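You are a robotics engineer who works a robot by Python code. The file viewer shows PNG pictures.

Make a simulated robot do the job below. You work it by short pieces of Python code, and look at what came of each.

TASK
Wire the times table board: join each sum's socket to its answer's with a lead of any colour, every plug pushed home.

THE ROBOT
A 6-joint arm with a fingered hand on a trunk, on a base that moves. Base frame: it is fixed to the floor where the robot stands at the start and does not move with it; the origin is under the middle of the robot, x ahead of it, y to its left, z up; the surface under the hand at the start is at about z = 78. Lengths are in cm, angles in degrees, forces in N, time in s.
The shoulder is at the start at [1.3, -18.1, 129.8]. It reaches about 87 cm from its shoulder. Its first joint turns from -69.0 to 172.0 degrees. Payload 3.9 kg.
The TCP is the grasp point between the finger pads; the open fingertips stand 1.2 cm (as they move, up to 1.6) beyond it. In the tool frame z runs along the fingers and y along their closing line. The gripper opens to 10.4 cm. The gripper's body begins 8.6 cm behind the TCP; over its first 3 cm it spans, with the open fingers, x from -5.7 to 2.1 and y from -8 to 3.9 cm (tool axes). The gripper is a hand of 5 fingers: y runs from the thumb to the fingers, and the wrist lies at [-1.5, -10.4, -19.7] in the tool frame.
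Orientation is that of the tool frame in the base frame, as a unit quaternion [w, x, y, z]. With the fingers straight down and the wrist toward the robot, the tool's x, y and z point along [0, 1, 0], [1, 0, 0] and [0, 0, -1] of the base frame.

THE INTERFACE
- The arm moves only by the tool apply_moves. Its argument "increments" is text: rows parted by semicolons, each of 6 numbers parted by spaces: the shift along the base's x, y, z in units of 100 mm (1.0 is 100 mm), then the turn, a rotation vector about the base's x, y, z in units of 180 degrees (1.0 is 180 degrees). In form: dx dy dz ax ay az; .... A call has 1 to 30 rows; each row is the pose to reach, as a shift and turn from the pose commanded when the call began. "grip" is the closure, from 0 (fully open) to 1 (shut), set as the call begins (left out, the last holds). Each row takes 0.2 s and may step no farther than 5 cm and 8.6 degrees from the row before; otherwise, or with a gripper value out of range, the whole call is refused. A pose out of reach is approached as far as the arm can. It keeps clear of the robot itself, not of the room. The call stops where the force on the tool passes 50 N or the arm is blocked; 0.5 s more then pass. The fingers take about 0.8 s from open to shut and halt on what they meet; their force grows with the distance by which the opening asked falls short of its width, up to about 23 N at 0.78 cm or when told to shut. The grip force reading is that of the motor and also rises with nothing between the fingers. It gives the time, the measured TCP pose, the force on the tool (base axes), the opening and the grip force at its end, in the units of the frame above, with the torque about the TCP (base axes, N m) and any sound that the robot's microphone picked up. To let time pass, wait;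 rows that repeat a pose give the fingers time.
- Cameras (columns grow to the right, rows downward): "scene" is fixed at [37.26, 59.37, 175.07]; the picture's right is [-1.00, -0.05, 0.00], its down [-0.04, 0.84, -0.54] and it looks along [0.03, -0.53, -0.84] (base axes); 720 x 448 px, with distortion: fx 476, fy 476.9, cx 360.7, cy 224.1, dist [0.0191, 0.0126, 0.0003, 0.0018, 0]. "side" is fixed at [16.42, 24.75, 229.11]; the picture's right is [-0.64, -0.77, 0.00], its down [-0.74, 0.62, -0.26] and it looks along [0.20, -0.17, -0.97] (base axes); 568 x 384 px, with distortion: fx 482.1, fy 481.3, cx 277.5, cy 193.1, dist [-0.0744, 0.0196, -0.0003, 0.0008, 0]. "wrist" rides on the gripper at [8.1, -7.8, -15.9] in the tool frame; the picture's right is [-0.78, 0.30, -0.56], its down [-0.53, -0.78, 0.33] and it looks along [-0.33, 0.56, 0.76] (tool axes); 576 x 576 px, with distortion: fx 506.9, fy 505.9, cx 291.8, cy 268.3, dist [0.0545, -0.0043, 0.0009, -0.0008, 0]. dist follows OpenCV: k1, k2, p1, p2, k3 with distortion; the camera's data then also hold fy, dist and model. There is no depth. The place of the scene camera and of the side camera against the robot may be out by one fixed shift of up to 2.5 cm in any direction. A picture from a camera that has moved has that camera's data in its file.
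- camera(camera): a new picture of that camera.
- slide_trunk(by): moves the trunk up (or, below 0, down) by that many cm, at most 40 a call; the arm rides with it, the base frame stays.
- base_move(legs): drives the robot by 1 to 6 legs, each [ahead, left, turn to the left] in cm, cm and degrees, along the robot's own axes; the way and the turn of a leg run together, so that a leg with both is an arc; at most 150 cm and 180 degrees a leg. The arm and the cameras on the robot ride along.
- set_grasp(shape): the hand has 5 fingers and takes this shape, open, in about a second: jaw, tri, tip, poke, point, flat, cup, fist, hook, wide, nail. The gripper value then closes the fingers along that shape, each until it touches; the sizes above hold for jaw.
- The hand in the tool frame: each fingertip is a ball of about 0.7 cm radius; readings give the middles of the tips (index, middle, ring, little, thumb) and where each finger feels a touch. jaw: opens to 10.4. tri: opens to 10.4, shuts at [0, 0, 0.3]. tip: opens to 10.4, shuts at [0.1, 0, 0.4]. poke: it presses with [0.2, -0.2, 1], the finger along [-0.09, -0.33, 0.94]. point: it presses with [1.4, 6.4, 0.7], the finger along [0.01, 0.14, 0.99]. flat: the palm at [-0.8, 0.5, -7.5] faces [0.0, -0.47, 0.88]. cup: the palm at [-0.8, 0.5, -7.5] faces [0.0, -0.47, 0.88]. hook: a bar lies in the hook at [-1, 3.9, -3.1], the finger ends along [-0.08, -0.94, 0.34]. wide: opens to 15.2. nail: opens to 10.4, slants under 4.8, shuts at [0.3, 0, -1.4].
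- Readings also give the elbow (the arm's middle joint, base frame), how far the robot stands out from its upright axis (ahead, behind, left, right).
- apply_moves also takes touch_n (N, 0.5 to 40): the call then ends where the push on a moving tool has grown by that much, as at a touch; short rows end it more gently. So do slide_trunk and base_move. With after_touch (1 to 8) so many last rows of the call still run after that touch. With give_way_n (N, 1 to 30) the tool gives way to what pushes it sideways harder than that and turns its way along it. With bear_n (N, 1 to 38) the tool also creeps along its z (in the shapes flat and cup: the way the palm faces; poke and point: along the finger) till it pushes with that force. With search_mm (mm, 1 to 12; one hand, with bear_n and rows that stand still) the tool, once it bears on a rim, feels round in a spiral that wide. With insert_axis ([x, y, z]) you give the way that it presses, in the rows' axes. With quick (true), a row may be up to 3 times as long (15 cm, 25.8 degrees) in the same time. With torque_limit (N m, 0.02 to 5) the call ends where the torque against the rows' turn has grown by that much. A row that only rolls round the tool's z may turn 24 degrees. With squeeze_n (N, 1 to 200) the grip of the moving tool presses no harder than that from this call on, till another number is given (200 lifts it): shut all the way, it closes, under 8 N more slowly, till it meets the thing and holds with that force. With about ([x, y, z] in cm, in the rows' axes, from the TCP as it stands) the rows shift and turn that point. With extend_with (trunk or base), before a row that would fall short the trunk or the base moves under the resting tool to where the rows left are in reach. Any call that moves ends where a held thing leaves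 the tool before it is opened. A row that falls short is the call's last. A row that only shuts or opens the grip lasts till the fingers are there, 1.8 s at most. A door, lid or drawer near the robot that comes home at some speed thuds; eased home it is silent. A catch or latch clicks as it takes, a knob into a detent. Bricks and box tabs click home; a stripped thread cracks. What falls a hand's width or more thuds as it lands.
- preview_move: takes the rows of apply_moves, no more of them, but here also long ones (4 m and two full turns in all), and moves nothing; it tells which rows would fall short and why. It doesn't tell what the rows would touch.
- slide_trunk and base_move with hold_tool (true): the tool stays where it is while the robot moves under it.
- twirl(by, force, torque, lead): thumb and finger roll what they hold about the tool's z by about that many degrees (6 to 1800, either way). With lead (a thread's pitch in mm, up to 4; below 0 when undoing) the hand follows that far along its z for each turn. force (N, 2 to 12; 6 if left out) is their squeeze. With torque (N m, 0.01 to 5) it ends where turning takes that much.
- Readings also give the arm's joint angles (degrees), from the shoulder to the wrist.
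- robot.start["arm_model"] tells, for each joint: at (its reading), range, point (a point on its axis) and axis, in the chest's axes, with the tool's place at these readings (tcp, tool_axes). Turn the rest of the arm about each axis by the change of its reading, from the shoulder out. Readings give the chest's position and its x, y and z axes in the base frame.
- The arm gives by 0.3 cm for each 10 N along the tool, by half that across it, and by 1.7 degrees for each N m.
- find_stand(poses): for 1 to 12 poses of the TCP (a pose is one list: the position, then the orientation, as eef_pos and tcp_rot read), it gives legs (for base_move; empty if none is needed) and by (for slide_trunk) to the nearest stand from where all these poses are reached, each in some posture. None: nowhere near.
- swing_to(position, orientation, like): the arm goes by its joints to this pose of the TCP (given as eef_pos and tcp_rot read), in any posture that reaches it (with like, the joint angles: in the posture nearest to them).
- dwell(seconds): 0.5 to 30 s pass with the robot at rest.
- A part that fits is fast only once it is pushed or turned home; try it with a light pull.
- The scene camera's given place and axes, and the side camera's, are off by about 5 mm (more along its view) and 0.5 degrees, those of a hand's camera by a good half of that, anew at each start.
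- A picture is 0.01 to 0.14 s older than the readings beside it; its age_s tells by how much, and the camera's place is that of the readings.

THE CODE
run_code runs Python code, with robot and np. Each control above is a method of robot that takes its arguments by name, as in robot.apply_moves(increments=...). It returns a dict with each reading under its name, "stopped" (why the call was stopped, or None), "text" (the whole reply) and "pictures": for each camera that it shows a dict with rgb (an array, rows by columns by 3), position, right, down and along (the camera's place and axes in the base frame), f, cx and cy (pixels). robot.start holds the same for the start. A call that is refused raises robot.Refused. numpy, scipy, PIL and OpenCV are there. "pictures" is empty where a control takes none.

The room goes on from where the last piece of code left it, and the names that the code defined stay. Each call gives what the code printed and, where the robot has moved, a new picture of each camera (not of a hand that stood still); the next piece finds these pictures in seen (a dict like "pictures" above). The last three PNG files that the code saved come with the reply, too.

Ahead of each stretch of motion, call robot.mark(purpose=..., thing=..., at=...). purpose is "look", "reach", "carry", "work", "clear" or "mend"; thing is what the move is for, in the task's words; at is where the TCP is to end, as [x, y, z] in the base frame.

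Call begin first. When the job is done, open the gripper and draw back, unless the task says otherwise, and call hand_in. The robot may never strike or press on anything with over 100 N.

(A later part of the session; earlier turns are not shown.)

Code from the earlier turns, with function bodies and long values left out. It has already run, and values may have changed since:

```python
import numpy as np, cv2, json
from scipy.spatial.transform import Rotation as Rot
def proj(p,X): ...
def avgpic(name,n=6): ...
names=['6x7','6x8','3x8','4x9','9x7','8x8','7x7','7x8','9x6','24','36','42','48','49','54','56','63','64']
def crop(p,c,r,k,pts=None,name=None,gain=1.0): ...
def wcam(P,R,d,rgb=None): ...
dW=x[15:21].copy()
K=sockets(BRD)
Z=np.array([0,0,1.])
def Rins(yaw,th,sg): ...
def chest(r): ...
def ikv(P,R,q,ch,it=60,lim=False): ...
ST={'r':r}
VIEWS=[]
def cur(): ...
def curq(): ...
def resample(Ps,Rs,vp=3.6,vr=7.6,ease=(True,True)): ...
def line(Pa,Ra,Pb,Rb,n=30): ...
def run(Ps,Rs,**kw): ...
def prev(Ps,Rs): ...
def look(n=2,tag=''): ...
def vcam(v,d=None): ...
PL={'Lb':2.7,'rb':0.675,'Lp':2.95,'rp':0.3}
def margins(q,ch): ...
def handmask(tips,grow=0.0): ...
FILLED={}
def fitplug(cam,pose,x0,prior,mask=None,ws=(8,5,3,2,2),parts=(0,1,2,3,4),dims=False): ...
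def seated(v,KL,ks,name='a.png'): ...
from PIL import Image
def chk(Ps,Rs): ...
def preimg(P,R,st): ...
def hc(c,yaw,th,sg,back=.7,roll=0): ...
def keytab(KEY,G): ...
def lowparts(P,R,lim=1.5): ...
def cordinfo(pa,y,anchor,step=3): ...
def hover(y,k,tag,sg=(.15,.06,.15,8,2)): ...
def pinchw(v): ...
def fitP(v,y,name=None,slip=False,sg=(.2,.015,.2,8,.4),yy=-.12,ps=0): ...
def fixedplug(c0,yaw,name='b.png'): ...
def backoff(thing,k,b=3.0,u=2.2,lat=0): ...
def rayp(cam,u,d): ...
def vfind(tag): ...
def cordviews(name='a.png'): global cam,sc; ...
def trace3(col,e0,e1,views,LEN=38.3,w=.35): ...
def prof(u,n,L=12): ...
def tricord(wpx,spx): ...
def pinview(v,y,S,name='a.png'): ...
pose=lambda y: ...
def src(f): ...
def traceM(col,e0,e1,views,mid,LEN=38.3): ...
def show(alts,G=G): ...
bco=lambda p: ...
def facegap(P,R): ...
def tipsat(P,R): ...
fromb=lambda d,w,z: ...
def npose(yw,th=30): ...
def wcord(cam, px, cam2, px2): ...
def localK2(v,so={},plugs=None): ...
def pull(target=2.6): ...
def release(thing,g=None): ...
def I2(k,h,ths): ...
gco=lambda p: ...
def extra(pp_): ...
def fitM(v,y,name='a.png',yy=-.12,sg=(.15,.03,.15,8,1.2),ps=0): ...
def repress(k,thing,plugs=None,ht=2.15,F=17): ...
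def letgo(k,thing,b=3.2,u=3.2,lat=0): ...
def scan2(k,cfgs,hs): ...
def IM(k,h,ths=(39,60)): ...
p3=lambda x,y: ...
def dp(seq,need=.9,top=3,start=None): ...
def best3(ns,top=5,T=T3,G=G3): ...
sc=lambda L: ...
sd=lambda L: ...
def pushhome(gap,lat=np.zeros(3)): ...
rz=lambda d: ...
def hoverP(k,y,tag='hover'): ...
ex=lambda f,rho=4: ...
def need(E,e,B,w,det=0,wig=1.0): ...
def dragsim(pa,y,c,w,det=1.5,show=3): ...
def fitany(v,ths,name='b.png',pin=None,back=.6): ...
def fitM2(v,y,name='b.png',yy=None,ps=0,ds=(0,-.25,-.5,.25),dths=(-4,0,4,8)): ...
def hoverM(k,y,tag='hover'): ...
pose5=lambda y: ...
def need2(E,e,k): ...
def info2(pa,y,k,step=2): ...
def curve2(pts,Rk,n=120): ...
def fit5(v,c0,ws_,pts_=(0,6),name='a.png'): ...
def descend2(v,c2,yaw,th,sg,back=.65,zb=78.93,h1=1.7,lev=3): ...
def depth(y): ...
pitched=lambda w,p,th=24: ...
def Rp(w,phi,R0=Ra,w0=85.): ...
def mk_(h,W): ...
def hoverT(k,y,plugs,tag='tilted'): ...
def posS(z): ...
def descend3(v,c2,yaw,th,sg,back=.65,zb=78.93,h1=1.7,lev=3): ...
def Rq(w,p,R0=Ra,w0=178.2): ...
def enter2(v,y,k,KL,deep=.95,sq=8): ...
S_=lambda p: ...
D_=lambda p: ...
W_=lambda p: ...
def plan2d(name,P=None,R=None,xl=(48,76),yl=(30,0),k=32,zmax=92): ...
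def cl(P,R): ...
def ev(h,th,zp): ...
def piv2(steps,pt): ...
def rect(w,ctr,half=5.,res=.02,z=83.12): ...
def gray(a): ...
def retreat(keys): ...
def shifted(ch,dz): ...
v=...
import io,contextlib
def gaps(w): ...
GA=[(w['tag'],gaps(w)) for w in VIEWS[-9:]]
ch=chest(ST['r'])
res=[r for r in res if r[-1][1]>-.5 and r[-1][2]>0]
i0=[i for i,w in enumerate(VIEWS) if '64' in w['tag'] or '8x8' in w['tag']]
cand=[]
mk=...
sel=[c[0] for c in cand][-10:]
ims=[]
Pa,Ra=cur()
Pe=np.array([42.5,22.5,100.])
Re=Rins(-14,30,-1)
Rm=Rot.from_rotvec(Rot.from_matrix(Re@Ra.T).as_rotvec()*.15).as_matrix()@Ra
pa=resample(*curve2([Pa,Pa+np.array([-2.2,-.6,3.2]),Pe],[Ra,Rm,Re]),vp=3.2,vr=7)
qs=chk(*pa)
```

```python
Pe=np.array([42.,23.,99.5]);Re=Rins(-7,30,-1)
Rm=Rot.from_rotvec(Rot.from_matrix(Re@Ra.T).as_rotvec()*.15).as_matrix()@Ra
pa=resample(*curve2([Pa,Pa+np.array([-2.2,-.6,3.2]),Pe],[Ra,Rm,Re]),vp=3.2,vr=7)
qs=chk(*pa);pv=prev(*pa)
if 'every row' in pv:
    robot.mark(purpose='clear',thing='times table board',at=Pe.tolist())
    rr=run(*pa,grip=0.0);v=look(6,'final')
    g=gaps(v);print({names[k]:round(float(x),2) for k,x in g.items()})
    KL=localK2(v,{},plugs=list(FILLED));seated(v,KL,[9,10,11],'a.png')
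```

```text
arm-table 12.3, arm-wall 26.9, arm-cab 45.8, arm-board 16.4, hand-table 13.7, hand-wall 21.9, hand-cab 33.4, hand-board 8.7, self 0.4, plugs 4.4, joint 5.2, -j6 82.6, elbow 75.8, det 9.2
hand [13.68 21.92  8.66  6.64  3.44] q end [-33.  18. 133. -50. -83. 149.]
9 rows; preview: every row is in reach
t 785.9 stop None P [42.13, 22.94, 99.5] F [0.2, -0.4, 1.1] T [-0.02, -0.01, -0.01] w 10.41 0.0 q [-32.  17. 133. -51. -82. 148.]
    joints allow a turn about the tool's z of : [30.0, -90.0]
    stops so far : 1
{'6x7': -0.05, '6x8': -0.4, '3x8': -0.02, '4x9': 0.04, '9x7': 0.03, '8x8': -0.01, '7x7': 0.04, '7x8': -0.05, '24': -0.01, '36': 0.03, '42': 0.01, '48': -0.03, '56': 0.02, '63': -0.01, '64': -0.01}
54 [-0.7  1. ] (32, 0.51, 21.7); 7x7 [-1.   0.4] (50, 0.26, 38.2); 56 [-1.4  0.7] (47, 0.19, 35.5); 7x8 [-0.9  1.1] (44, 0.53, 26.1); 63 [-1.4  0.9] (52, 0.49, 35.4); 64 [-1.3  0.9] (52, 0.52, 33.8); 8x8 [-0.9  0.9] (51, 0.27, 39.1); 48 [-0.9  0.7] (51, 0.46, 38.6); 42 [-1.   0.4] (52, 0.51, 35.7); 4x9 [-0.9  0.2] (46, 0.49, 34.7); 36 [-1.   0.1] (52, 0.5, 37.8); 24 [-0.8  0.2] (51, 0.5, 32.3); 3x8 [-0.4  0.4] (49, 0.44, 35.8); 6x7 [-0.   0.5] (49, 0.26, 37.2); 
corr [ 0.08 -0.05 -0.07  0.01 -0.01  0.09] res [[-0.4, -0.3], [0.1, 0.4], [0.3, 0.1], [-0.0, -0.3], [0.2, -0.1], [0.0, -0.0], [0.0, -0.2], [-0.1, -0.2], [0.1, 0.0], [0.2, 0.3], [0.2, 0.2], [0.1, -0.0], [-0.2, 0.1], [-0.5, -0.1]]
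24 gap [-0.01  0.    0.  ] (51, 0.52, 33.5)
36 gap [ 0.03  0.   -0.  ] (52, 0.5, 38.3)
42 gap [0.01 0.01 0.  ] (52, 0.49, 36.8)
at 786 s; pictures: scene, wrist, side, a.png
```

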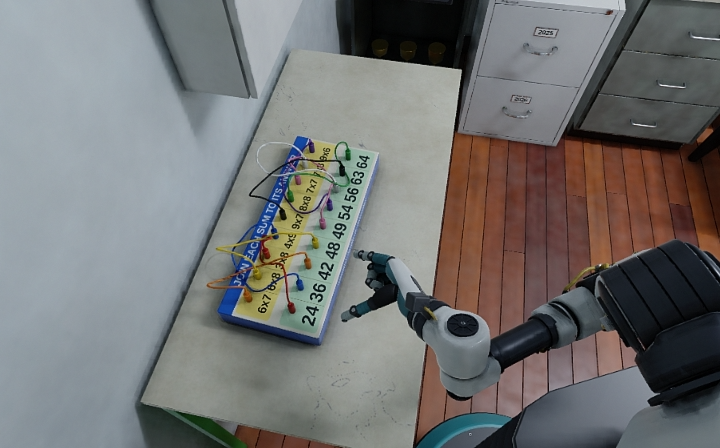

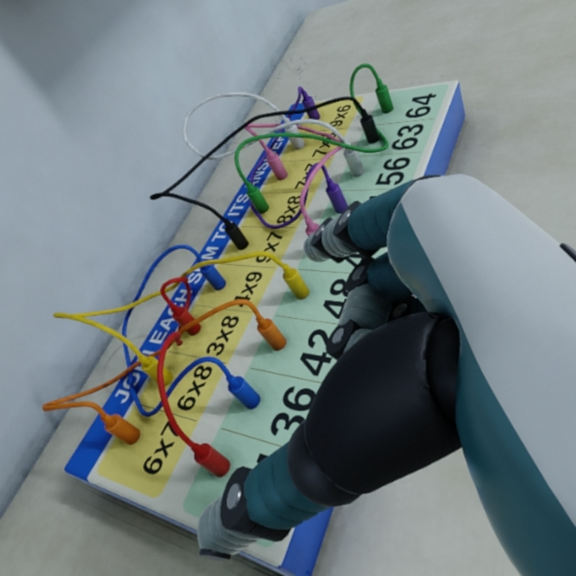

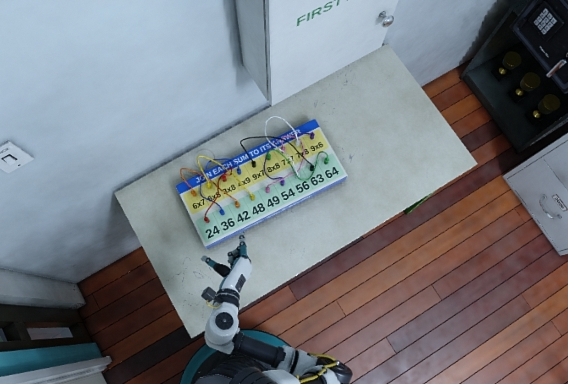

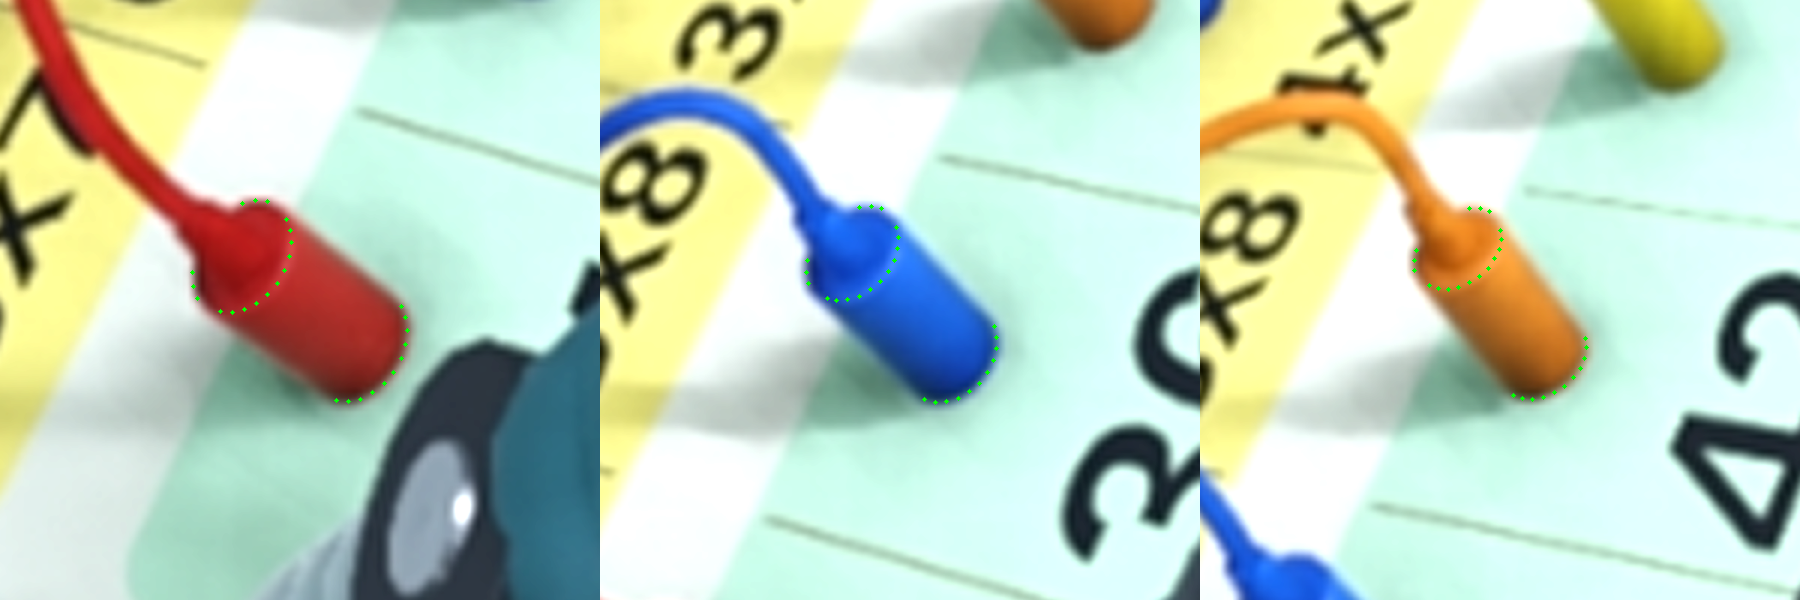

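```python
sc=avgpic('scene',6);sd=avgpic('side',6)
a=Image.fromarray(np.clip(sc['rgb'],0,255).astype(np.uint8)).crop((195,120,395,355)).resize((1000,1175),Image.LANCZOS).rotate(-73,expand=True,resample=Image.BICUBIC)
a.save('a.png')
s0_=robot.start['pictures']
top_=np.hstack([s0_['scene']['rgb'],np.clip(sc['rgb'],0,255)]).astype(np.uint8)
bot=np.hstack([s0_['side']['rgb'],np.clip(sd['rgb'],0,255)]).astype(np.uint8);bot=cv2.resize(bot,(top_.shape[1],int(bot.shape[0]*top_.shape[1]/bot.shape[1])))
Image.fromarray(np.vstack([top_,bot])).save('b.png')
print([(names[a],FILLED[a],names[b],FILLED[b]) for a,b in ((0,11),(1,12),(2,9),(3,10),(4,16),(5,17),(6,13),(7,15),(8,14))])
```

```text
[('6x7', 'orange', '42', 'orange'), ('6x8', 'yellow', '48', 'yellow'), ('3x8', 'red', '24', 'red'), ('4x9', 'blue', '36', 'blue'), ('9x7', 'black', '63', 'black'), ('8x8', 'green', '64', 'green'), ('7x7', 'pink', '49', 'pink'), ('7x8', 'white', '56', 'white'), ('9x6', 'purple', '54', 'purple')]
at 786 s; pictures: a.png, b.png
```

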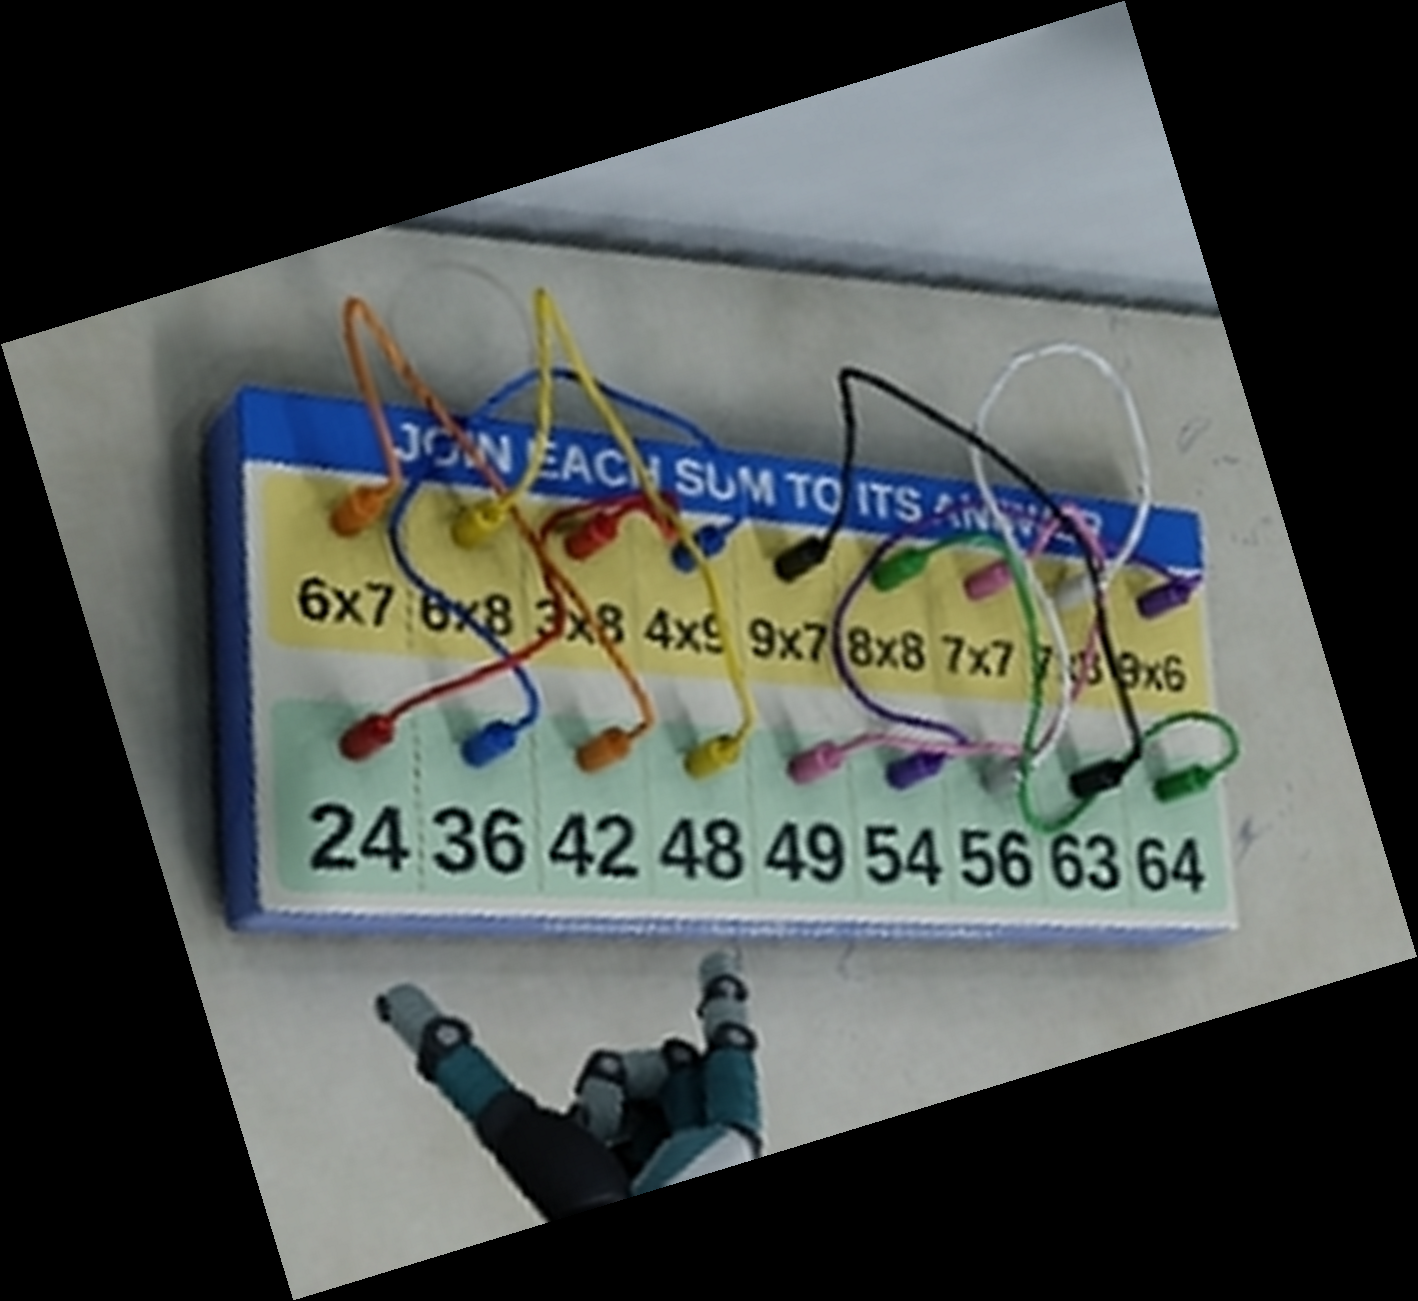

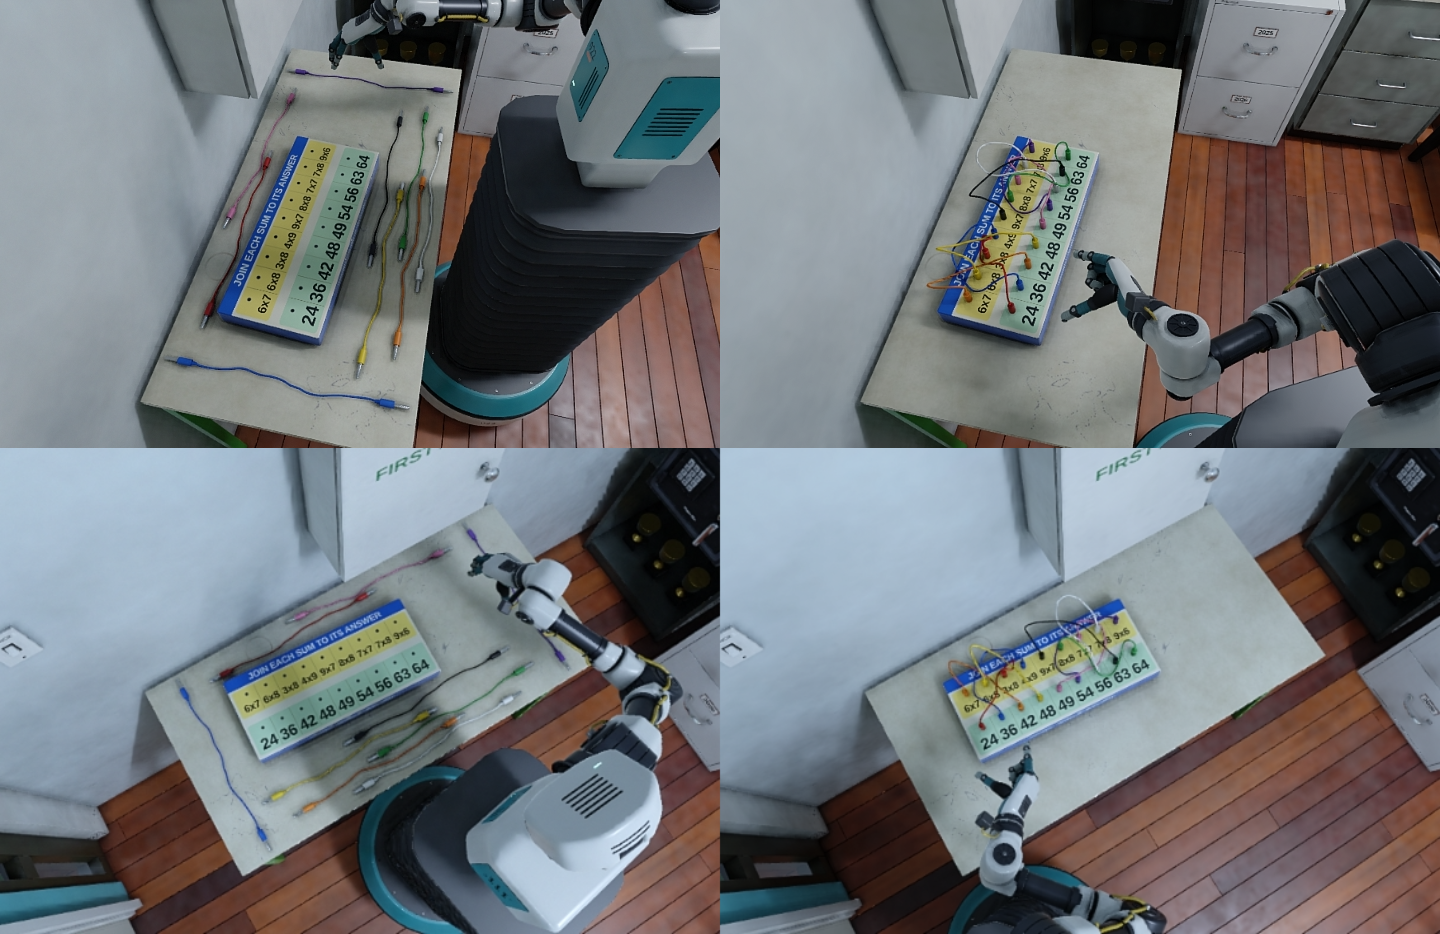

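Request:
hand_in()

```text
Handed in.
```

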